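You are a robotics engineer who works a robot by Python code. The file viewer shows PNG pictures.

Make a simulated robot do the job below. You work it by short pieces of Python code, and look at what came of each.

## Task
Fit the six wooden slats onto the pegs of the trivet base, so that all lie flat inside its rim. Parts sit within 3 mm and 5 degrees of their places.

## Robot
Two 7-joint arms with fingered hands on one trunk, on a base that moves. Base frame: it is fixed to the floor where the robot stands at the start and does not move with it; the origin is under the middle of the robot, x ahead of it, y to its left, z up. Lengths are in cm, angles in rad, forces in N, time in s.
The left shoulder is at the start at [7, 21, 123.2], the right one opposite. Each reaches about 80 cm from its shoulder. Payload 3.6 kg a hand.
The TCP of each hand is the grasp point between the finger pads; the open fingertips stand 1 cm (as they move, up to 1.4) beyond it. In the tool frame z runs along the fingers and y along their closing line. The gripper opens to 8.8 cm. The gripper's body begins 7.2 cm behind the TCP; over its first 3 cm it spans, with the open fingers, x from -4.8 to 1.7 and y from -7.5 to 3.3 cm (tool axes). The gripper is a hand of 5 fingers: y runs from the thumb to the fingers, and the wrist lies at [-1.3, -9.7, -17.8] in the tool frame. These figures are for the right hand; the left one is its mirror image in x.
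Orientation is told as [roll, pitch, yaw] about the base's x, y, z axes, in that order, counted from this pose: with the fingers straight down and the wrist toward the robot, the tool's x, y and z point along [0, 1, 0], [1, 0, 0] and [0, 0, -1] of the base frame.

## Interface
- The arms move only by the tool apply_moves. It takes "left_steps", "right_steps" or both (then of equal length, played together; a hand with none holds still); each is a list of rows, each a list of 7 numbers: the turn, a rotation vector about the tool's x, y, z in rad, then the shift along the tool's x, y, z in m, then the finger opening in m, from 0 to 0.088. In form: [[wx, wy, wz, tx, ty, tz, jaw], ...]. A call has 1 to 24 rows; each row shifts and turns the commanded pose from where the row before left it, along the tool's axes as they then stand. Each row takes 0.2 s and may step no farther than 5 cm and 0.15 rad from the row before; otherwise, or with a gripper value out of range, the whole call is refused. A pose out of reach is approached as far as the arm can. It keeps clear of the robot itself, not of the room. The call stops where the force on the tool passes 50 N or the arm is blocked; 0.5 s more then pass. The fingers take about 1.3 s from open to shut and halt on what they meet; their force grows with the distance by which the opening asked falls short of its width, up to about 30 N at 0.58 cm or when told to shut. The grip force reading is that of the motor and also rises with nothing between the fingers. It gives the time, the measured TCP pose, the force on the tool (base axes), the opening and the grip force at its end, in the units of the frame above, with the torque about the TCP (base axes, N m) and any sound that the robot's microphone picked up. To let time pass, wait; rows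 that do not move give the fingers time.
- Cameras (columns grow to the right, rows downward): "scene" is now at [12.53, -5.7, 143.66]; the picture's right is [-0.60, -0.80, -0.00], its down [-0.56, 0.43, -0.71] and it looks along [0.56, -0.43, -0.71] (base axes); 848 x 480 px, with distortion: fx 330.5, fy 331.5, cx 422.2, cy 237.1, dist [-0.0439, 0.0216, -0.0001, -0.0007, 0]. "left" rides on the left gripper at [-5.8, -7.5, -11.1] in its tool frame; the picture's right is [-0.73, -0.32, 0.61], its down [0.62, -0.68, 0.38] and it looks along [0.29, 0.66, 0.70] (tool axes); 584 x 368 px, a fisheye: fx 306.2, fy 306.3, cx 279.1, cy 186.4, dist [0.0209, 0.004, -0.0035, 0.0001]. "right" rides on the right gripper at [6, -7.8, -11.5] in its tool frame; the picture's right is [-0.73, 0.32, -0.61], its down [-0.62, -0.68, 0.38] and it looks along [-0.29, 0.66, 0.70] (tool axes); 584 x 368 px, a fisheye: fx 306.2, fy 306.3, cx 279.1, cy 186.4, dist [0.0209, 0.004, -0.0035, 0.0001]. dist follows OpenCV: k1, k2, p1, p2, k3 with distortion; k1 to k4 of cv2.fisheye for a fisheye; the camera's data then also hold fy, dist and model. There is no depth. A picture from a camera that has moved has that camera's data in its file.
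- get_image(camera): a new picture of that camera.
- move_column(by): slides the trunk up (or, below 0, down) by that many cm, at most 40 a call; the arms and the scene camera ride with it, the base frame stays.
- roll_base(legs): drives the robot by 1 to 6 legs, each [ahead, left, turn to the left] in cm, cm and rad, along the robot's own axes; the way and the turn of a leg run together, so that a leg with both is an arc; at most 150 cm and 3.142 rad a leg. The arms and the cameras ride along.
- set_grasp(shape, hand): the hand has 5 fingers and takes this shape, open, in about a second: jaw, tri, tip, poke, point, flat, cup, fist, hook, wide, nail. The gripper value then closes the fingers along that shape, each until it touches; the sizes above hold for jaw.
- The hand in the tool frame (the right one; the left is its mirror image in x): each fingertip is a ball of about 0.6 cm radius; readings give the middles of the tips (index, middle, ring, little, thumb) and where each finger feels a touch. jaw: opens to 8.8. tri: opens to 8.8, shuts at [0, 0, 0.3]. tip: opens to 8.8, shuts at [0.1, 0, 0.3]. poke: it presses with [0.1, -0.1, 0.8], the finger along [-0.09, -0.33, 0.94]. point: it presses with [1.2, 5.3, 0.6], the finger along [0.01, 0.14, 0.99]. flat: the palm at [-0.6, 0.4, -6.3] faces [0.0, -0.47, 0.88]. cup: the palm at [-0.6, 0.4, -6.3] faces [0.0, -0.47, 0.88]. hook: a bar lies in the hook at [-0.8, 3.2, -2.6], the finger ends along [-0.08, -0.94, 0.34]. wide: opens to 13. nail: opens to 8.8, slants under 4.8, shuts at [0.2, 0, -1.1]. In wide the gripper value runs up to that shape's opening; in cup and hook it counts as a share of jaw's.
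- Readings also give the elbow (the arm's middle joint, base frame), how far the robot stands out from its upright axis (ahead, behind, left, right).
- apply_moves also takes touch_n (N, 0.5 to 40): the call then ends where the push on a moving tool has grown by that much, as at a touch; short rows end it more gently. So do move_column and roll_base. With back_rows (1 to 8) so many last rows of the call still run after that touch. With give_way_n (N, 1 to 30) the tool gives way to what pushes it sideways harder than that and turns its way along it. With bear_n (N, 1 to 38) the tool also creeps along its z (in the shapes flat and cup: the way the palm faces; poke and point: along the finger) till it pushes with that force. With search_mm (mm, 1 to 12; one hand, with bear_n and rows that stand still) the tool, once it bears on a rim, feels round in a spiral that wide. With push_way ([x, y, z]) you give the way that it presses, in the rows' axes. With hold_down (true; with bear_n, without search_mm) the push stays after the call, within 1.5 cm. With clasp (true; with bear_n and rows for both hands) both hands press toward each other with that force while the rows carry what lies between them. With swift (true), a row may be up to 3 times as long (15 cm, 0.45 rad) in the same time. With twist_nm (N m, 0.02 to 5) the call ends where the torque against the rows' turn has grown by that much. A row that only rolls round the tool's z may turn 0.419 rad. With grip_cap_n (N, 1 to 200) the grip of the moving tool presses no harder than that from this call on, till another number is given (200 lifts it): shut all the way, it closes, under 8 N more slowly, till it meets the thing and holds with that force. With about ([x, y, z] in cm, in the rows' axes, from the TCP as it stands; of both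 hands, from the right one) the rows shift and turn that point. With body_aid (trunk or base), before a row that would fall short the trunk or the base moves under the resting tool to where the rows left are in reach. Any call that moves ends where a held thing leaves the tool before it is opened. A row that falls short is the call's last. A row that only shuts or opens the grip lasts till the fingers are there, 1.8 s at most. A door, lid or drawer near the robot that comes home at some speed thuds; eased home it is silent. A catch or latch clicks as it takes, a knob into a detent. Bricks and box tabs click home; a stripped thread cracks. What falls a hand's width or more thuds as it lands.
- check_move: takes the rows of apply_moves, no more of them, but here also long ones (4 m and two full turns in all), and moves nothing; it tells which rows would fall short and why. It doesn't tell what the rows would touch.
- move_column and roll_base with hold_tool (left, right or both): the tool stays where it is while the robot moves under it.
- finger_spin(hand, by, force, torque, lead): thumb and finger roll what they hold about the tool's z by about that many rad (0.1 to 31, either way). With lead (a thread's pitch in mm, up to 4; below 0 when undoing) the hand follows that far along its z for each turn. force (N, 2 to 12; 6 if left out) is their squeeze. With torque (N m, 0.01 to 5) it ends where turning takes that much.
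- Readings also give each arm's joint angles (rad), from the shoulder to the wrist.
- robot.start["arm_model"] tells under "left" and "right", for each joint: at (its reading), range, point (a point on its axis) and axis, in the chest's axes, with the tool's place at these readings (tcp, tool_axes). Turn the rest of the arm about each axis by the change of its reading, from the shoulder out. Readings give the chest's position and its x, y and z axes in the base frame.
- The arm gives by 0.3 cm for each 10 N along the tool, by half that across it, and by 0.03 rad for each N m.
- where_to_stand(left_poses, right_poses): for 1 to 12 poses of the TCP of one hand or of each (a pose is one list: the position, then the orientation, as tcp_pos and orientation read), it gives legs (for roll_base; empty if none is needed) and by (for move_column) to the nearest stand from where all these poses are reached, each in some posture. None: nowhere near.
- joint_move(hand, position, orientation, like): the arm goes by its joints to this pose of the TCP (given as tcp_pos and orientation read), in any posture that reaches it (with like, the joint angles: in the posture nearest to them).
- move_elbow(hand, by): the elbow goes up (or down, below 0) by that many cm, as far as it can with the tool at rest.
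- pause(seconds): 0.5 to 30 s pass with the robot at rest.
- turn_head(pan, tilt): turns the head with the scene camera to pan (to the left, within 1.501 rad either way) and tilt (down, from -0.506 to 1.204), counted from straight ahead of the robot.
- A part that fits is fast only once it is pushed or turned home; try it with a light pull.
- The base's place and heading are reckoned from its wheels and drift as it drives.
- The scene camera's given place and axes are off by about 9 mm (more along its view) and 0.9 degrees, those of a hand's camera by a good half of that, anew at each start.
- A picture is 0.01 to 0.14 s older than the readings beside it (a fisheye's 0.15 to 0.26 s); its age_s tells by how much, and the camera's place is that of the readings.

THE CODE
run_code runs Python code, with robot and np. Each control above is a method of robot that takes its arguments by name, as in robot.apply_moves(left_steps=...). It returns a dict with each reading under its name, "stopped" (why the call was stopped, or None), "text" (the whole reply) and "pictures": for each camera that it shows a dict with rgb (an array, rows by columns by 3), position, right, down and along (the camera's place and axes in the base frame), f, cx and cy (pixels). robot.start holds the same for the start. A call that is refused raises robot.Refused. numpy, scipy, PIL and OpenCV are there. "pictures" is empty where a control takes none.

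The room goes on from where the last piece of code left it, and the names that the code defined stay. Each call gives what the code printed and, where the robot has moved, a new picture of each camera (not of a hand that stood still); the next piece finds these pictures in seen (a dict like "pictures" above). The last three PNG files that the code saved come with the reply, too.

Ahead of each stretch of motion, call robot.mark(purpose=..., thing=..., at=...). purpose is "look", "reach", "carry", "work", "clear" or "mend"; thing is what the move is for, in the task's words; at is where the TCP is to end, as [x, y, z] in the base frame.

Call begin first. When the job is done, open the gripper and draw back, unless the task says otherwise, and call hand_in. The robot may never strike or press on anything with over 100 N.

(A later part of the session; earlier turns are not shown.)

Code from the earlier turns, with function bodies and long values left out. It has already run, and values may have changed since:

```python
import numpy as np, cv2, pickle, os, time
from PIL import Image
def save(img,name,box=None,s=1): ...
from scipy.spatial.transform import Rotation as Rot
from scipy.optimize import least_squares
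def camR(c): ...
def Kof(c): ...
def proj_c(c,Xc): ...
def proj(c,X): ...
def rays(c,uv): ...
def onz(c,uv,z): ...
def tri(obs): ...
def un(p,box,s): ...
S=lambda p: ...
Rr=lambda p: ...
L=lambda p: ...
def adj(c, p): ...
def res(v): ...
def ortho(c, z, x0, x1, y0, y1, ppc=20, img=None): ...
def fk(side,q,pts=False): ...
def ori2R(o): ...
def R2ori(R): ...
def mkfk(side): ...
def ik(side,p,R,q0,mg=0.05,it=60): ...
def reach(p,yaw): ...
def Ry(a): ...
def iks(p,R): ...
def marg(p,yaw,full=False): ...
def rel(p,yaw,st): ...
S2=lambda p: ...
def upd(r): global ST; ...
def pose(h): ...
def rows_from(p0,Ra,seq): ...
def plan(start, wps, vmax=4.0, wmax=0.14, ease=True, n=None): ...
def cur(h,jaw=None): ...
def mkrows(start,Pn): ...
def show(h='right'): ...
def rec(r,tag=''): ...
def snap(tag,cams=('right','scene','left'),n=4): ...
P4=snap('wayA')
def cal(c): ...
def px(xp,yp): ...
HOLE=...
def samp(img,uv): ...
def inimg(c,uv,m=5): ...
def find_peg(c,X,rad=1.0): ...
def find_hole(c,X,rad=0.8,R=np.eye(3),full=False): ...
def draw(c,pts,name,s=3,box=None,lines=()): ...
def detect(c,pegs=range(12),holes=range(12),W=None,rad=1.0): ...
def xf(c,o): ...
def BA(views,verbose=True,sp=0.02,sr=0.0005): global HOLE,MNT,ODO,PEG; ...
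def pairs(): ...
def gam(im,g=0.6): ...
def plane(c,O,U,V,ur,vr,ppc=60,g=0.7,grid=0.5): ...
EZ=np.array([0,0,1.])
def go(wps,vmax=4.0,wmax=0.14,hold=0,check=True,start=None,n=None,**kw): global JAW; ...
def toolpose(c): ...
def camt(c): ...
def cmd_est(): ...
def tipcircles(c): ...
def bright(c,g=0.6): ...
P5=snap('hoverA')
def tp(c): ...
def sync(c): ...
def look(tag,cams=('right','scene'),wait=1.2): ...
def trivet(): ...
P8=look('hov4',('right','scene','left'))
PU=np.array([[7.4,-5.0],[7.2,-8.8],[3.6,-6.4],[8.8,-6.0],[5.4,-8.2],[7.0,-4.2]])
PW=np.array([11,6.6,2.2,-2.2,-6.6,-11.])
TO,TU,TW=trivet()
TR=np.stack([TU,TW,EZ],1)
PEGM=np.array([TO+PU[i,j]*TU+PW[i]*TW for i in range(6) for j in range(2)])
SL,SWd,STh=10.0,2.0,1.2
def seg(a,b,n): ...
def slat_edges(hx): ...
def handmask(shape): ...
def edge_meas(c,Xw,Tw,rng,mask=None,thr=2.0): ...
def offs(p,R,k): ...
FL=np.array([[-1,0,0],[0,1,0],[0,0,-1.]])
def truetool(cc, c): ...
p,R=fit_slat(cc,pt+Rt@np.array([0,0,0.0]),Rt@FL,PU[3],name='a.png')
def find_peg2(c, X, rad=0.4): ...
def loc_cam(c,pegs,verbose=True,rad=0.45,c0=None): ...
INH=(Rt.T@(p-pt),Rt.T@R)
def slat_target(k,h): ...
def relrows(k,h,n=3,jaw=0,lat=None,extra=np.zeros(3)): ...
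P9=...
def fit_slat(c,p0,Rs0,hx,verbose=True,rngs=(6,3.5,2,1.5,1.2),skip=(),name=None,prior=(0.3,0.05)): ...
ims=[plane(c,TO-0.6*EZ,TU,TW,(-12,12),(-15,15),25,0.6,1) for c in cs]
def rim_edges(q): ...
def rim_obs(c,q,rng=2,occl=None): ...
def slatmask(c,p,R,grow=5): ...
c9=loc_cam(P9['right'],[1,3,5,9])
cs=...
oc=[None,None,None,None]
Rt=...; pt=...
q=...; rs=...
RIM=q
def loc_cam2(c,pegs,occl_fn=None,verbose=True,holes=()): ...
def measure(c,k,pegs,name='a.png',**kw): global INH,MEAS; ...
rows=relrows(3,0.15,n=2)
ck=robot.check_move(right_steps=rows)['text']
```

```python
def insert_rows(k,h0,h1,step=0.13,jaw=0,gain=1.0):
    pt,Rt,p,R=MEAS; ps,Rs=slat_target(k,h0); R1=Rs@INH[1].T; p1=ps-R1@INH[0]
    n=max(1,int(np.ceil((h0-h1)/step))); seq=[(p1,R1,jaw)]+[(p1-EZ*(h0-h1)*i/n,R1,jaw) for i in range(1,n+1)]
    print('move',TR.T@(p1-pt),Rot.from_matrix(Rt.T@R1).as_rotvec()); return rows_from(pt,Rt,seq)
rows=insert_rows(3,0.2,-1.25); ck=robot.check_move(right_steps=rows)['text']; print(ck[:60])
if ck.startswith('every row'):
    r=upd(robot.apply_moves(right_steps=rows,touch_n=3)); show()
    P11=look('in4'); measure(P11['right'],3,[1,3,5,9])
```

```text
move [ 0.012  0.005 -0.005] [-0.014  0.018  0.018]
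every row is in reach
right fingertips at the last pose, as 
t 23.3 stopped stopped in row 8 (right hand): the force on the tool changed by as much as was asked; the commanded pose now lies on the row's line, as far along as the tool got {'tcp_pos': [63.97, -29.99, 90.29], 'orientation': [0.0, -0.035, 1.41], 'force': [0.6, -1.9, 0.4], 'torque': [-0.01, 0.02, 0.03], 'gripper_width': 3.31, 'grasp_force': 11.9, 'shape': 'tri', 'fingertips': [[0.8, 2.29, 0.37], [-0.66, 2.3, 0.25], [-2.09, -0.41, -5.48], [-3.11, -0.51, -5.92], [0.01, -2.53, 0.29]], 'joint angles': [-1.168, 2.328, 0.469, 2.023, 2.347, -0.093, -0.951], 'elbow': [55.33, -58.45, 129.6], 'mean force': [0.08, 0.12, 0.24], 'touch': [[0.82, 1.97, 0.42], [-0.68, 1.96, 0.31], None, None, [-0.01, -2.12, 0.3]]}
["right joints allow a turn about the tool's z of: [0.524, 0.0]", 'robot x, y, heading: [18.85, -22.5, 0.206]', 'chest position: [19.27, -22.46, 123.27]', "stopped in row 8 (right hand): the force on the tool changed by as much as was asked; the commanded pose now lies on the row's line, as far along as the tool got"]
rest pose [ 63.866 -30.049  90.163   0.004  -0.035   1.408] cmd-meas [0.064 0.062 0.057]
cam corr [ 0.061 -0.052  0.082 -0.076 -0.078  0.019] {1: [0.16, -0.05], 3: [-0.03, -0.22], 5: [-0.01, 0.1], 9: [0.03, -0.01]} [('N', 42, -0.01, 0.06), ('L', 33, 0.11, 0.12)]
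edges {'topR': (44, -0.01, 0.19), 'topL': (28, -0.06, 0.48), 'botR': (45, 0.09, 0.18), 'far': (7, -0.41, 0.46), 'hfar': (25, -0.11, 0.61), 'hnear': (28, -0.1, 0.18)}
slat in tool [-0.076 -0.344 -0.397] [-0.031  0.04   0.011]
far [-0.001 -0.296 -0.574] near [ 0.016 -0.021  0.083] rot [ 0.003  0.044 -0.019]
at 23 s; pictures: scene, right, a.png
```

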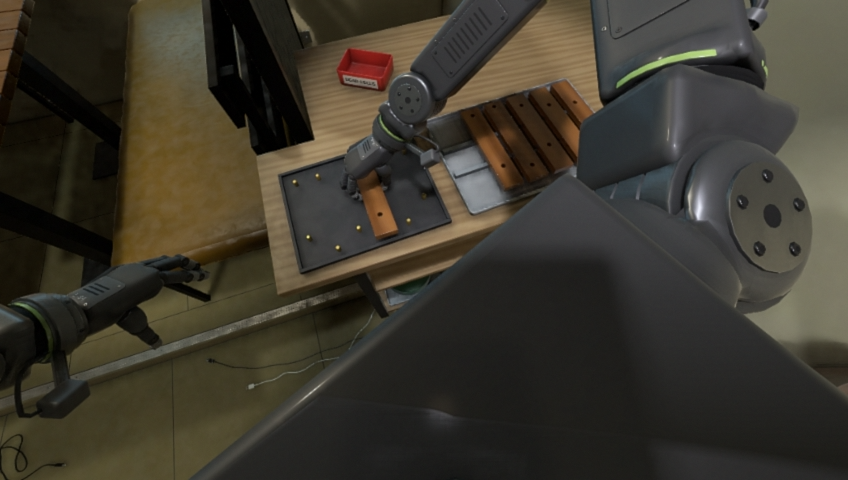

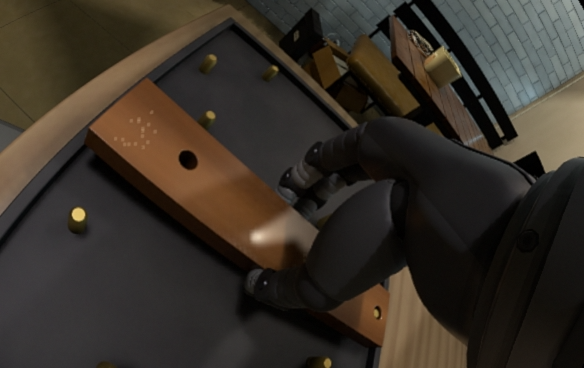

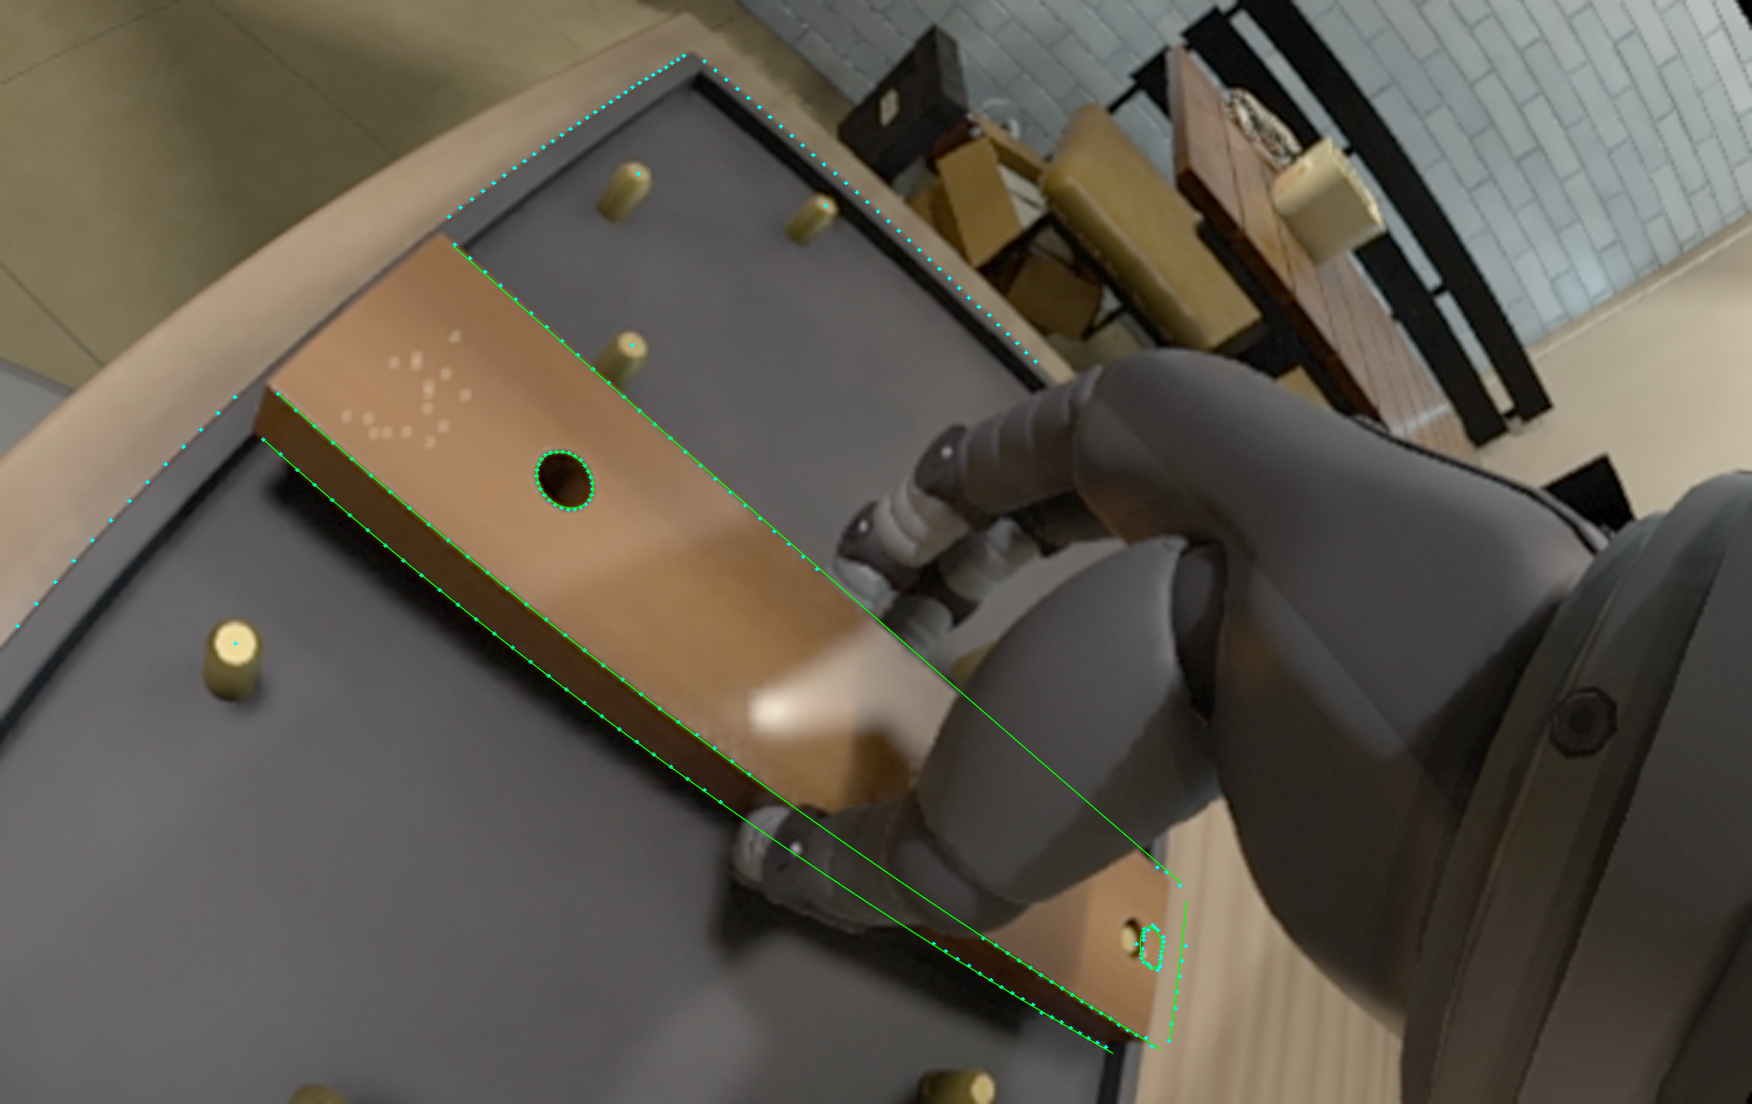

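```python
def slat_score(c,p,R,hx):
    E=[e for e in slat_edges(hx) if e[0]!='near']; P=np.vstack([e[1] for e in E]); T=np.vstack([e[2] for e in E])
    U,N,ok,gm=edge_meas(c,P@R.T+p,T@R.T,1.2,handmask(c['f32'].shape)); e=((proj(c,P@R.T+p)-U)*N).sum(1)
    return (ok*np.exp(-(e/0.5)**2)*np.clip(gm/10,0,1)).sum()
def measure(c,k,pegs,name='a.png',multi=False,**kw):
    global INH,MEAS
    b=cal(c); pt,Rt=toolpose(c); best=None
    for dp in((0,0.035,-0.035,0.07,-0.07) if multi else (0,)):
      for dy in((0,0.025,-0.025) if multi else (0,)):
        p,R=fit_slat(b,pt+Rt@INH[0],Rt@INH[1]@Rot.from_rotvec([0,dp,dy]).as_matrix(),PU[k],verbose=False,skip=('near',),**kw); sc=slat_score(b,p,R,PU[k])
        if best is None or sc>best[0]: best=(sc,p,R)
    sc,p,R=best; INH=(Rt.T@(p-pt),Rt.T@R)
    om=slatmask(b,p,R,4)
    cc=loc_cam2(c,pegs,lambda a:om); pt,Rt=truetool(cc,c)
    p,R=fit_slat(cc,pt+Rt@INH[0],Rt@INH[1],PU[k],name=name,skip=('near',),rngs=(2,1.5,1.2,1.2),**kw); INH=(Rt.T@(p-pt),Rt.T@R)
    o,rv=offs(p,R,k); print('score %.0f slat in tool'%sc,INH[0],Rot.from_matrix(FL.T@INH[1]).as_rotvec()); print('far',o[0],'near',o[1],'rot',rv)
    MEAS=(pt,Rt,p,R); return o
measure(P11['right'],3,[1,3,5,9],multi=True)
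cl=snap('in4',('left',))['left']; save(gam(cl['f32']),'b.png',(240,0,400,60),9)
save(gam(P11['right']['f32']),'c.png',(160,135,215,185),16)
```

```text
cam corr [ 0.06  -0.052  0.082 -0.077 -0.077  0.019] {1: [0.16, -0.05], 3: [-0.03, -0.22], 5: [-0.01, 0.1], 9: [0.03, -0.01]} [('N', 41, -0.01, 0.06), ('L', 33, 0.11, 0.12)]
edges {'topR': (45, 0.04, 0.13), 'topL': (28, 0.04, 0.24), 'botR': (46, -0.06, 0.12), 'far': (10, -0.27, 0.32), 'hfar': (28, 0.03, 0.18), 'hnear': (28, -0.11, 0.13)}
score 158 slat in tool [-0.063 -0.228 -0.185] [-0.028  0.073  0.029]
far [-0.068  0.001 -1.068] near [-0.024 -0.009  0.074] rot [0.007 0.077 0.   ]
at 23 s; pictures: a.png, b.png, c.png
```

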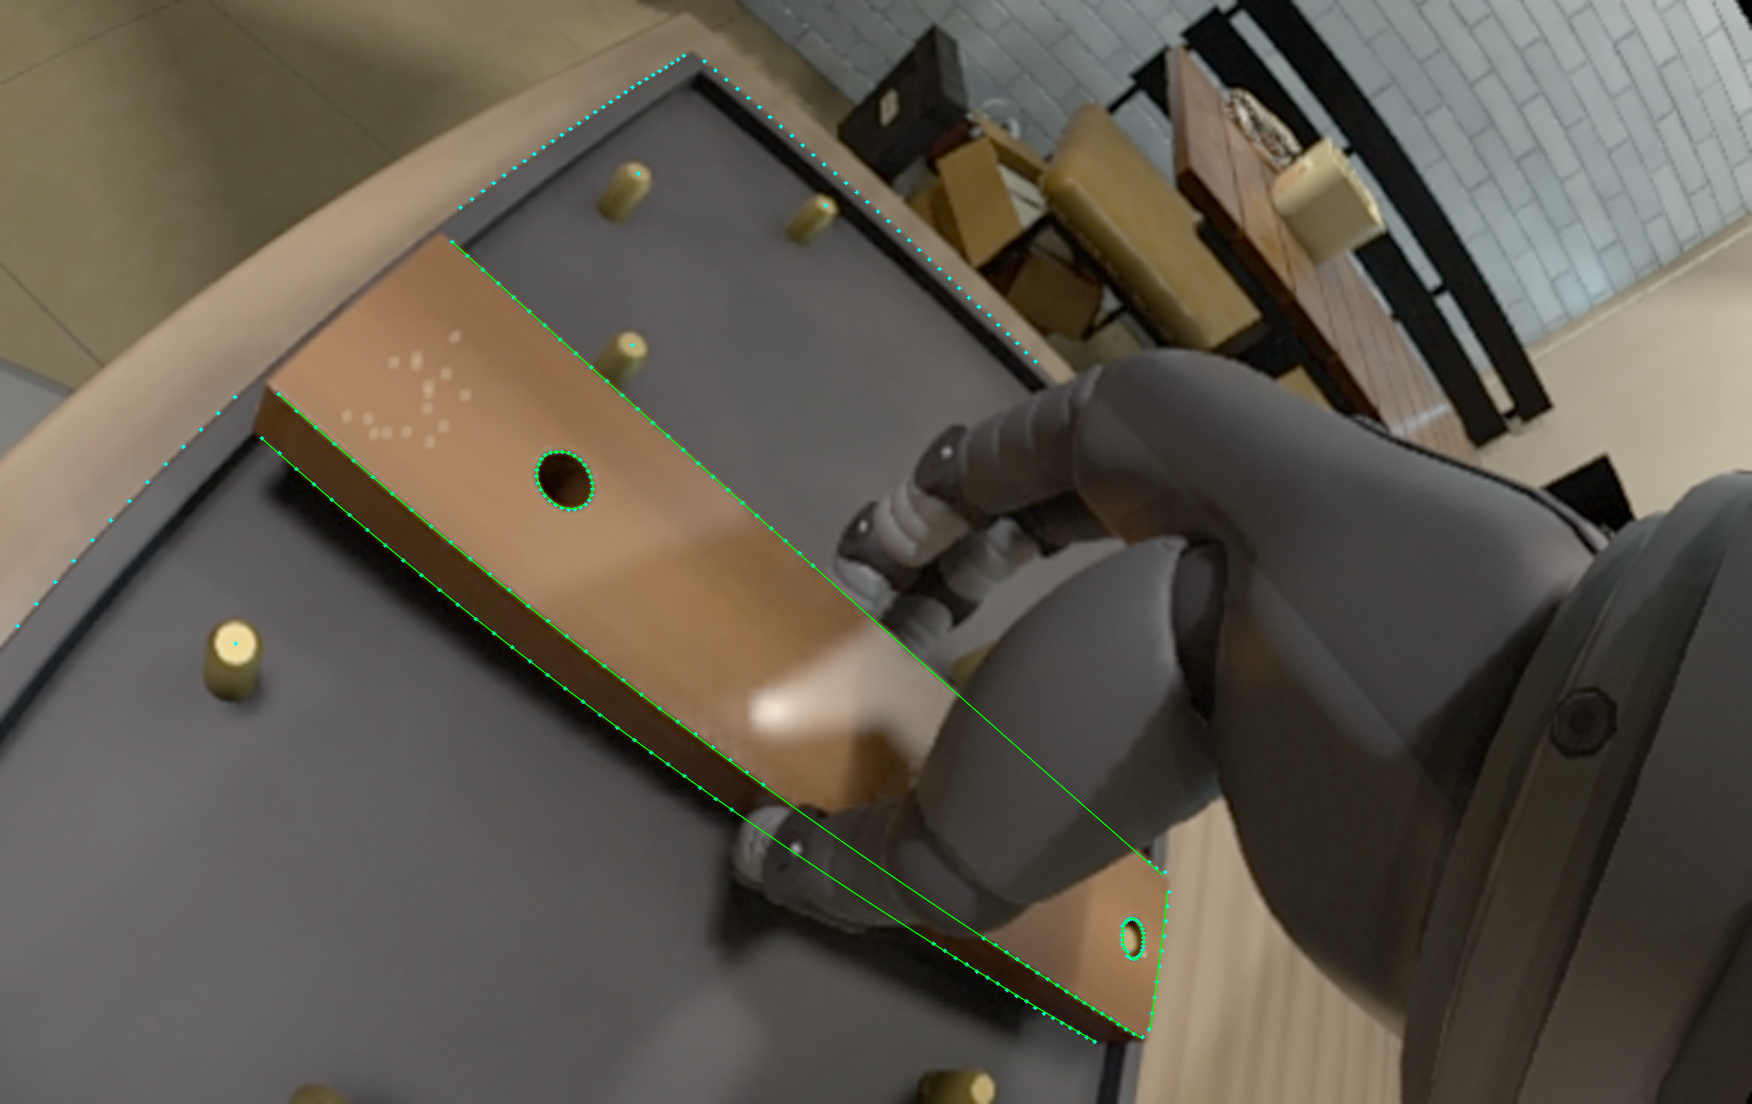

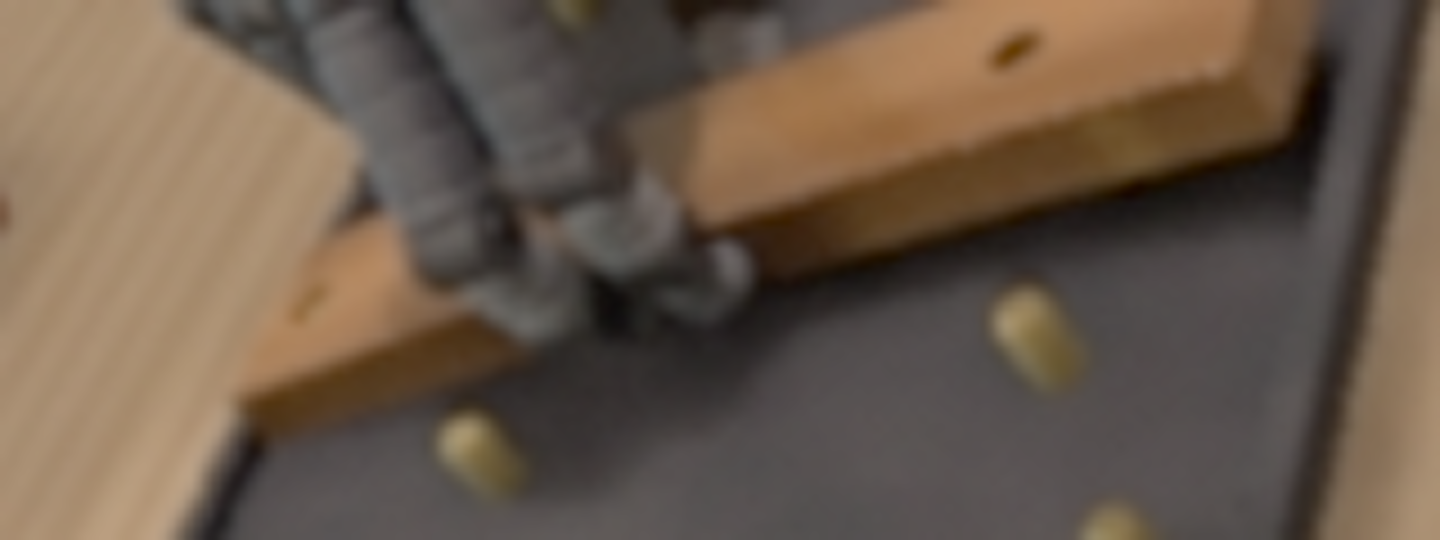

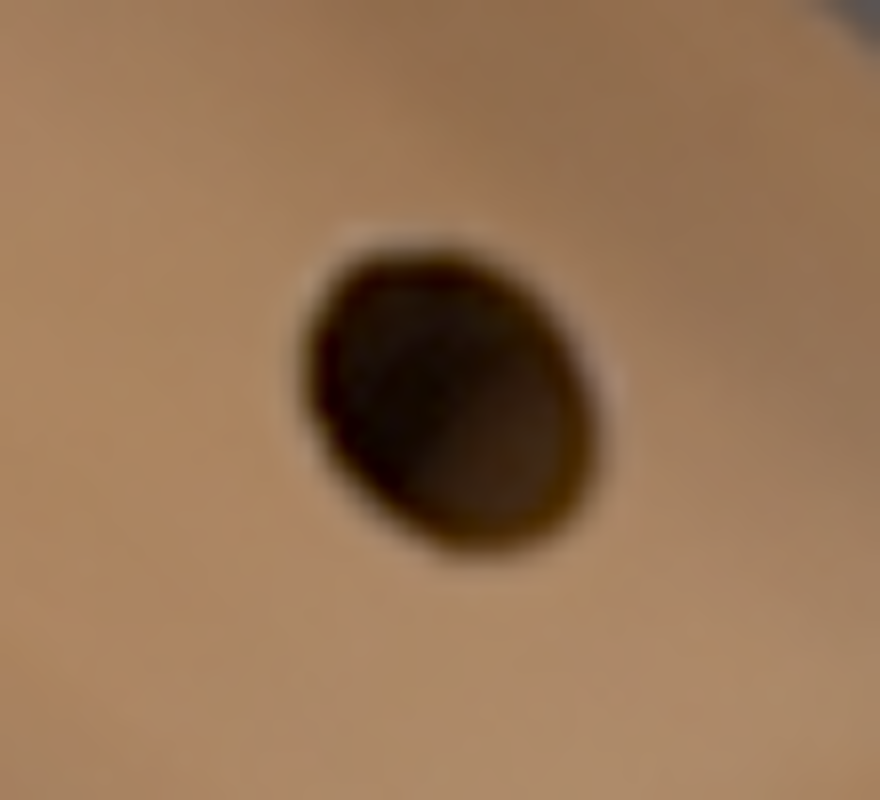

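```python
rows=relrows(3,-1.25,n=6); ck=robot.check_move(right_steps=rows)['text']; print(ck[:60])
if ck.startswith('every row'):
    r=upd(robot.apply_moves(right_steps=rows,touch_n=6)); show()
    P12=look('in4b'); measure(P12['right'],3,[1,3,5,9],multi=True)
```

```text
move [-0.037  0.012 -0.863] [ 0.004 -0.077 -0.002]
every row is in reach
right fingertips at the last pose, as 
t 24.9 stopped None {'tcp_pos': [63.86, -30.0, 89.62], 'orientation': [-0.071, -0.028, 1.414], 'force': [0.4, -0.5, 4.1], 'torque': [-0.11, 0.05, 0.06], 'gripper_width': 3.33, 'grasp_force': 12.3, 'shape': 'tri', 'fingertips': [[0.83, 2.18, 0.32], [-0.66, 2.3, 0.25], [-2.09, -0.41, -5.48], [-3.11, -0.51, -5.92], [0.01, -2.53, 0.29]], 'joint angles': [-1.138, 2.398, 0.386, 2.059, 2.496, 0.045, -1.114], 'elbow': [55.85, -56.99, 130.36], 'mean force': [0.08, 0.12, 0.24], 'touch': [[0.73, 1.9, 0.35], [-0.77, 1.94, 0.33], None, None, [0.12, -2.28, 0.41]]}
["right joints allow a turn about the tool's z of: [0.524, 0.0]", 'robot x, y, heading: [18.85, -22.5, 0.206]', 'chest position: [19.17, -22.46, 123.36]']
rest pose [ 63.808 -30.037  89.507  -0.07   -0.025   1.413] cmd-meas [ 0.105  0.062 -0.124]
cam corr [ 0.133 -0.066 -0.016  0.133 -0.024  0.126] {1: [0.25, 0.02], 3: [0.03, -0.15], 5: [-0.12, 0.06], 9: [0.04, 0.0]} [('N', 55, -0.01, 0.07), ('L', 33, 0.0, 0.13)]
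edges {'topR': (44, 0.03, 0.12), 'topL': (29, 0.0, 0.24), 'botR': (45, -0.07, 0.17), 'far': (10, 0.02, 0.4), 'hfar': (28, -0.05, 0.38), 'hnear': (28, 0.01, 0.46)}
score 150 slat in tool [-0.049 -0.297 -0.209] [-0.02   0.083  0.03 ]
far [-0.073 -0.015 -1.012] near [-0.071 -0.086 -0.795] rot [0.007 0.015 0.005]
at 25 s; pictures: scene, right, a.png
```

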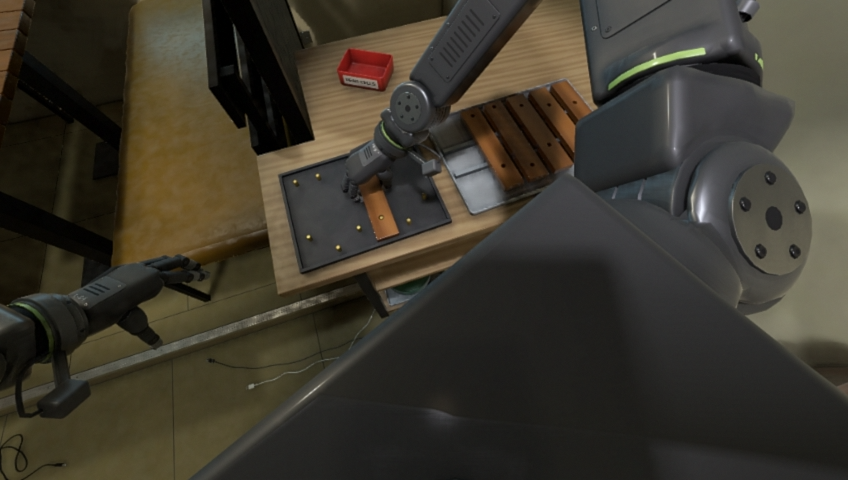

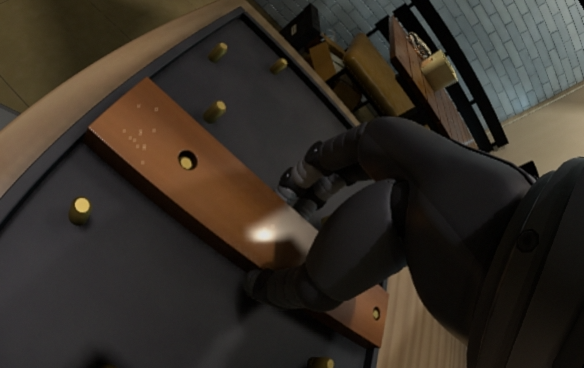

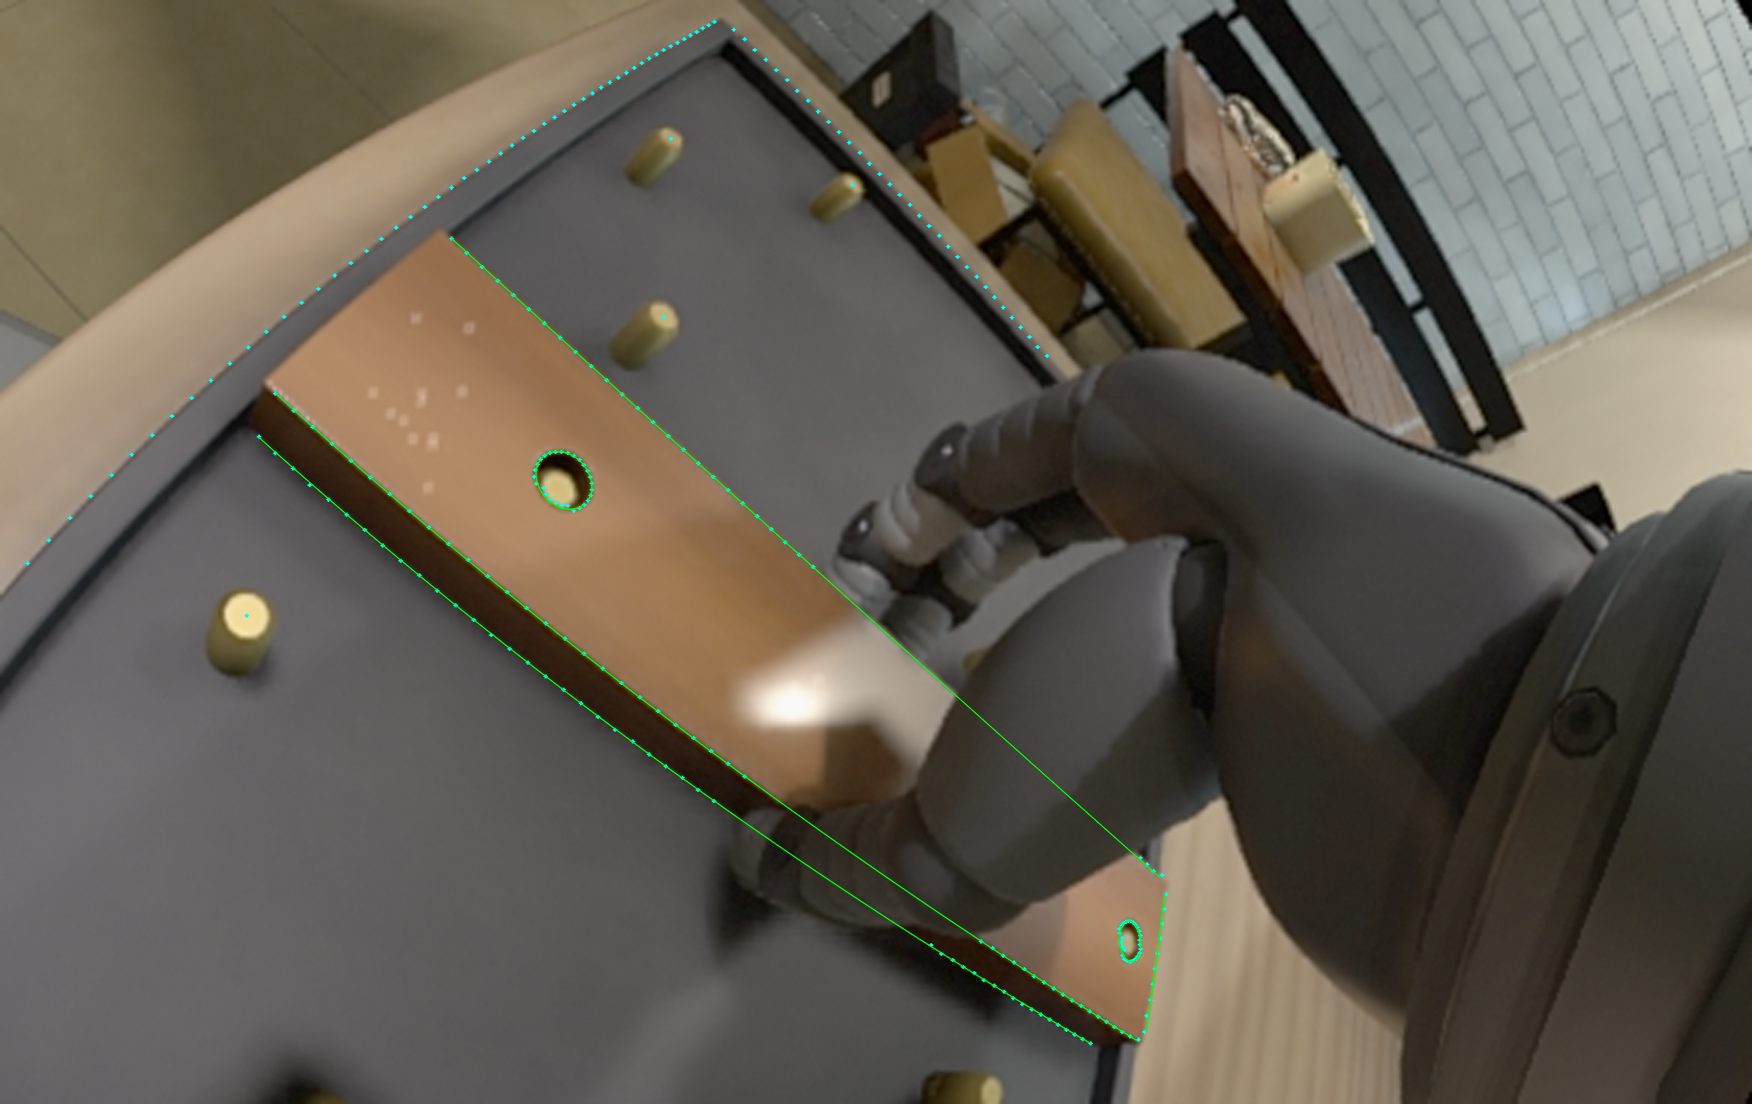

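```python
robot.mark(purpose="clear",thing="first wooden slat",at=[63.8,-30.0,93.0])
r=upd(robot.apply_moves(right_steps=[[0,0,0,0,0,0,0.047]])); JAW=4.7; show()
P13=look('rel4',('right','scene','left')); measure(P13['right'],3,[1,3,5,9],multi=True)
save(gam(P13['left']['f32']),'b.png',(240,0,400,60),9)
```

```text
t 26.9 stopped None {'tcp_pos': [63.87, -30.01, 89.63], 'orientation': [-0.071, -0.027, 1.411], 'force': [0.6, -0.2, 1.6], 'torque': [-0.07, -0.01, 0.03], 'gripper_width': 4.8, 'grasp_force': 0.1, 'shape': 'tri', 'fingertips': [[0.74, 2.92, 0.29], [-0.82, 2.87, 0.43], [-2.09, -0.62, -4.75], [-3.07, -0.58, -5.5], [0.01, -3.08, 0.3]], 'joint angles': [-1.136, 2.398, 0.384, 2.061, 2.496, 0.047, -1.11], 'elbow': [56.06, -56.56, 130.47], 'mean force': [0.06, 0.02, 0.87], 'touch': [None, None, None, None, [0.25, -3.51, 0.94]]}
["right joints allow a turn about the tool's z of: [0.524, 0.0]", 'robot x, y, heading: [18.85, -22.5, 0.206]', 'chest position: [19.2, -22.47, 123.36]']
rest pose [ 63.811 -30.053  89.512  -0.07   -0.026   1.411] cmd-meas [ 0.066  0.069 -0.074]
cam corr [ 0.092 -0.101  0.025 -0.018  0.004 -0.005] {1: [0.14, -0.07], 3: [0.04, -0.04], 5: [-0.07, 0.08], 9: [0.04, -0.0]} [('N', 55, -0.02, 0.07), ('L', 33, 0.09, 0.15)]
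edges {'topR': (44, 0.05, 0.15), 'topL': (29, 0.0, 0.09), 'botR': (43, -0.04, 0.25), 'far': (10, -0.09, 0.25), 'hfar': (26, -0.18, 0.69), 'hnear': (28, -0.3, 0.27)}
score 147 slat in tool [-0.027 -0.222  0.018] [-0.038  0.074  0.029]
far [-0.065  0.011 -1.18 ] near [-0.065 -0.011 -1.122] rot [-0.013  0.004  0.001]
at 27 s; pictures: scene, right, a.png, b.png
```

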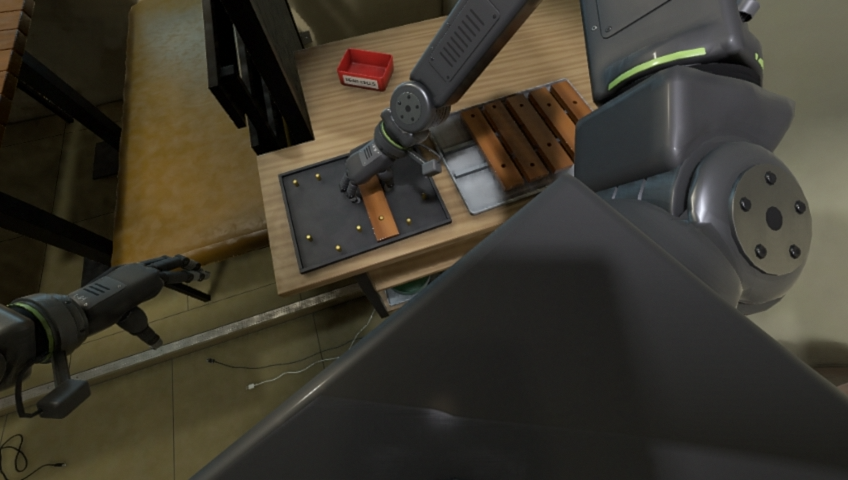

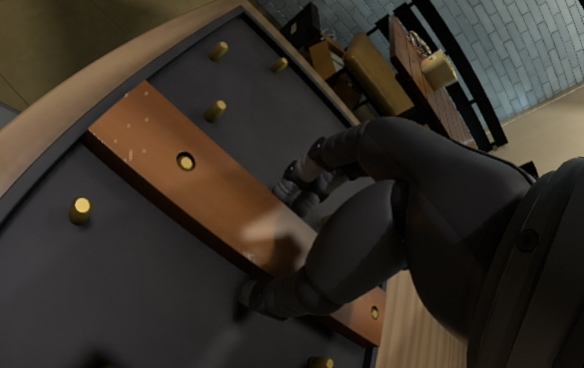

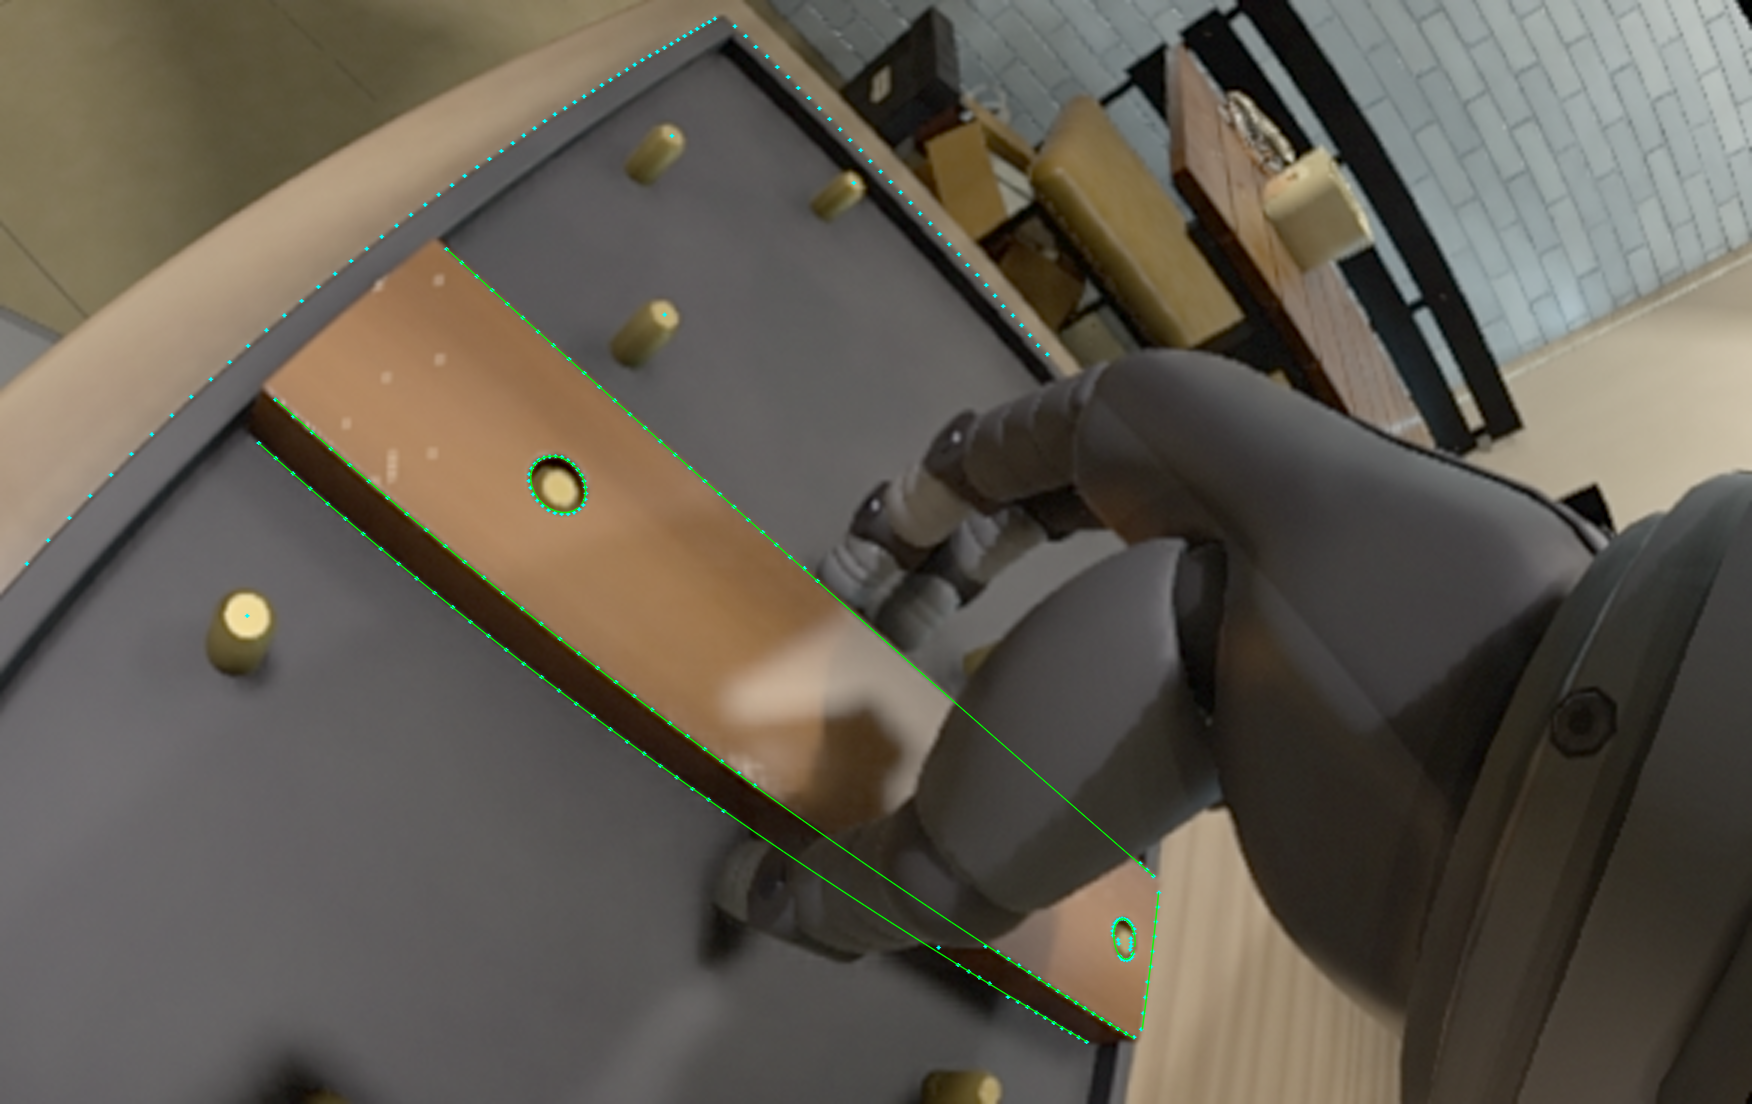

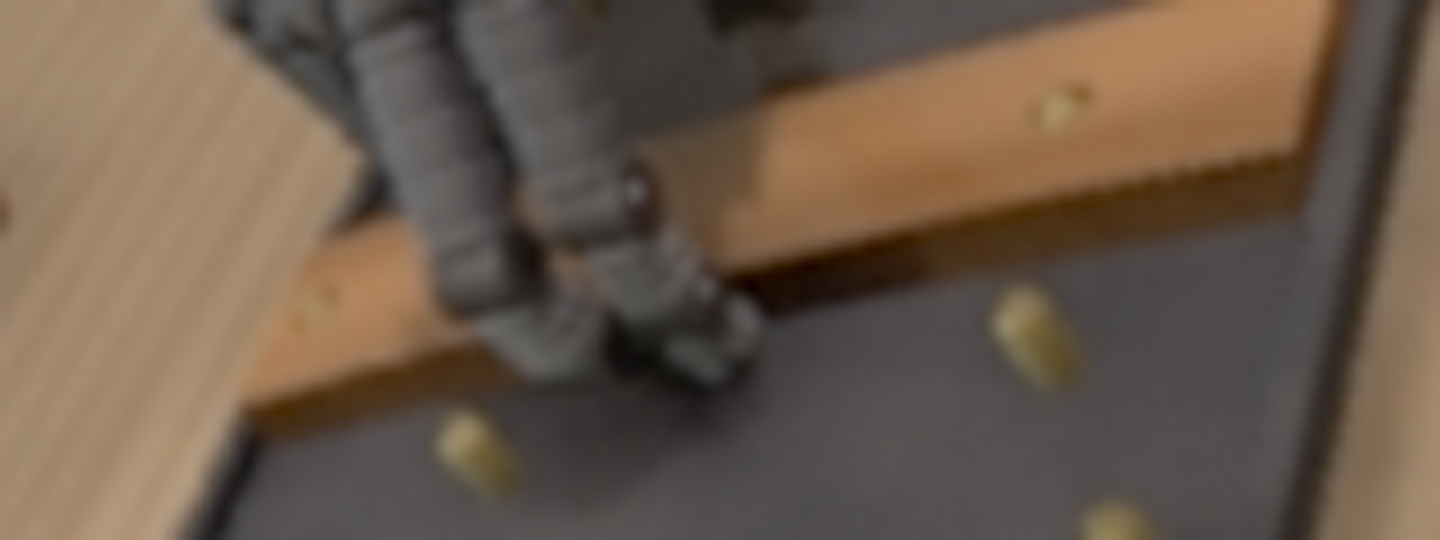

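```python
def smooth(t): t=np.clip(t,0,1); return t*t*(3-2*t)
def swing(s0,s1,zmid,N=24,lift_rows=1,up=3,down=4,bulge=np.zeros(2),pos_t=(0,1)):
    # lift, carry and turn in one flowing path
    s0=np.array(s0,float); s1=np.array(s1,float); M=N-lift_rows
    w=np.ones(M); w[0]=0.5; w[-1]=0.45; a=np.r_[np.zeros(lift_rows),np.cumsum(w)/w.sum()]
    if abs(s1[5]-s0[5])<1: a=np.r_[np.zeros(lift_rows),smooth(np.arange(1,M+1)/M)]
    b=smooth((np.r_[np.zeros(lift_rows),np.arange(1,M+1)/M]-pos_t[0])/(pos_t[1]-pos_t[0])); i=np.arange(1,N+1)
    P=s0+a[:,None]*(s1-s0); P[:,:2]=s0[:2]+b[:,None]*(s1[:2]-s0[:2])+np.sin(np.pi*b)[:,None]*bulge
    P[:,2]=s0[2]+(zmid-s0[2])*np.sin(np.clip(i/up,0,1)*np.pi/2)+(s1[2]-zmid)*smooth((i-(N-down))/down)
    P[:,6]=s0[6]+(s1[6]-s0[6])*smooth((i-3)/4)
    return P
def runP(s0,Pn,do=True,**kw):
    global JAW
    rows=mkrows(s0,Pn); a=np.array(rows); mx=(np.linalg.norm(a[:,:3],axis=1).max(),np.linalg.norm(a[:,3:6],axis=1).max())
    ck=robot.check_move(right_steps=rows)['text']; print(len(rows),'rows',np.round(mx,3),ck[:600] if not ck.startswith('every') else 'ok')
    if not ck.startswith('every row') or not do: return None
    r=upd(robot.apply_moves(right_steps=rows,**kw)); JAW=Pn[-1,6]; print('target',Pn[-1]); show(); return r
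# slats on the tray: centre and axis from their holes; K: peg pair, FLP: turned end for end
K={'A':3,'B':4,'C':1,'D':5,'E':0,'F':2}; FLP={'A':0,'B':1,'C':1,'D':0,'E':1,'F':0}
def tray_pose(nm):
    i='ABCDEF'.index(nm); hf,hn=HOLE[2*i],HOLE[2*i+1]
    if FLP[nm]: hf,hn=hn,hf
    u=(hf-hn)/np.linalg.norm(hf-hn); c=((hf-PU[K[nm],0]*u)+(hn-PU[K[nm],1]*u))/2
    return c,np.stack([u,np.cross(EZ,u),EZ],1)
for nm in 'ABCDEF': c,R=tray_pose(nm); print(nm,c,R2ori(R@FL))
GY,GZ=-0.18,0.12
def grasp_pose(c,R,dy=0,dz=0):
    Rt=R@FL; o=R2ori(Rt); return np.r_[c-Rt@np.array([0,GY+dy,GZ])+dz*EZ,o]
c,R=tray_pose('B'); g=grasp_pose(c+[0,-0.2,0],R,dz=2.6)
s0=cur('right',JAW); Pn=swing(s0,np.r_[g,4.3],94.5); print(Pn[:4],Pn[-3:]); runP(s0,Pn,do=False)
```

```text
A [ 62.463 -49.282  90.426] [0.    0.    1.455]
B [ 61.819 -54.744  90.426] [ 0.     0.    -1.687]
C [ 61.205 -60.224  90.426] [ 0.     0.    -1.689]
D [ 60.568 -65.696  90.426] [0.    0.    1.454]
E [ 59.922 -71.169  90.426] [ 0.     0.    -1.689]
F [ 59.282 -76.647  90.426] [0.    0.    1.457]
[[ 63.811 -30.053  92.006  -0.07   -0.026   1.411   4.7  ]
 [ 63.8   -30.191  93.832  -0.068  -0.025   1.341   4.7  ]
 [ 63.768 -30.589  94.5    -0.065  -0.024   1.2     4.7  ]
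 [ 63.717 -31.221  94.5    -0.062  -0.023   1.058   4.638]] [[ 61.842 -54.587  93.823  -0.005  -0.002  -1.482   4.3  ]
 [ 61.81  -54.985  93.358  -0.001  -0.001  -1.623   4.3  ]
 [ 61.799 -55.123  93.146   0.      0.     -1.687   4.3  ]]
24 rows [0.141 0.025] right hand would fall short: row 6, 7, 8, 9, 10, 11, 12, 13, 14, 15, 16, 17, 18, 19, 20, 21, 22, 23, 24 (row 6: joint 2, 5 at its end (1 is at the shoulder); short by 0.5 cm and 0.105 rad; another posture of the arm reaches the last pose; with body_aid the robot looks for a place from which the rows are in reach)
right fingertips at the last pose, as now bent (base frame): [[62.3, -58.0, 92.6], [60.7, -57.9, 92.4], [59.8, -54.3, 97.7], [58.8, -54.1, 98.4], [62.2, -52.0, 92.6]]
at 27 s; pictures: scene
```

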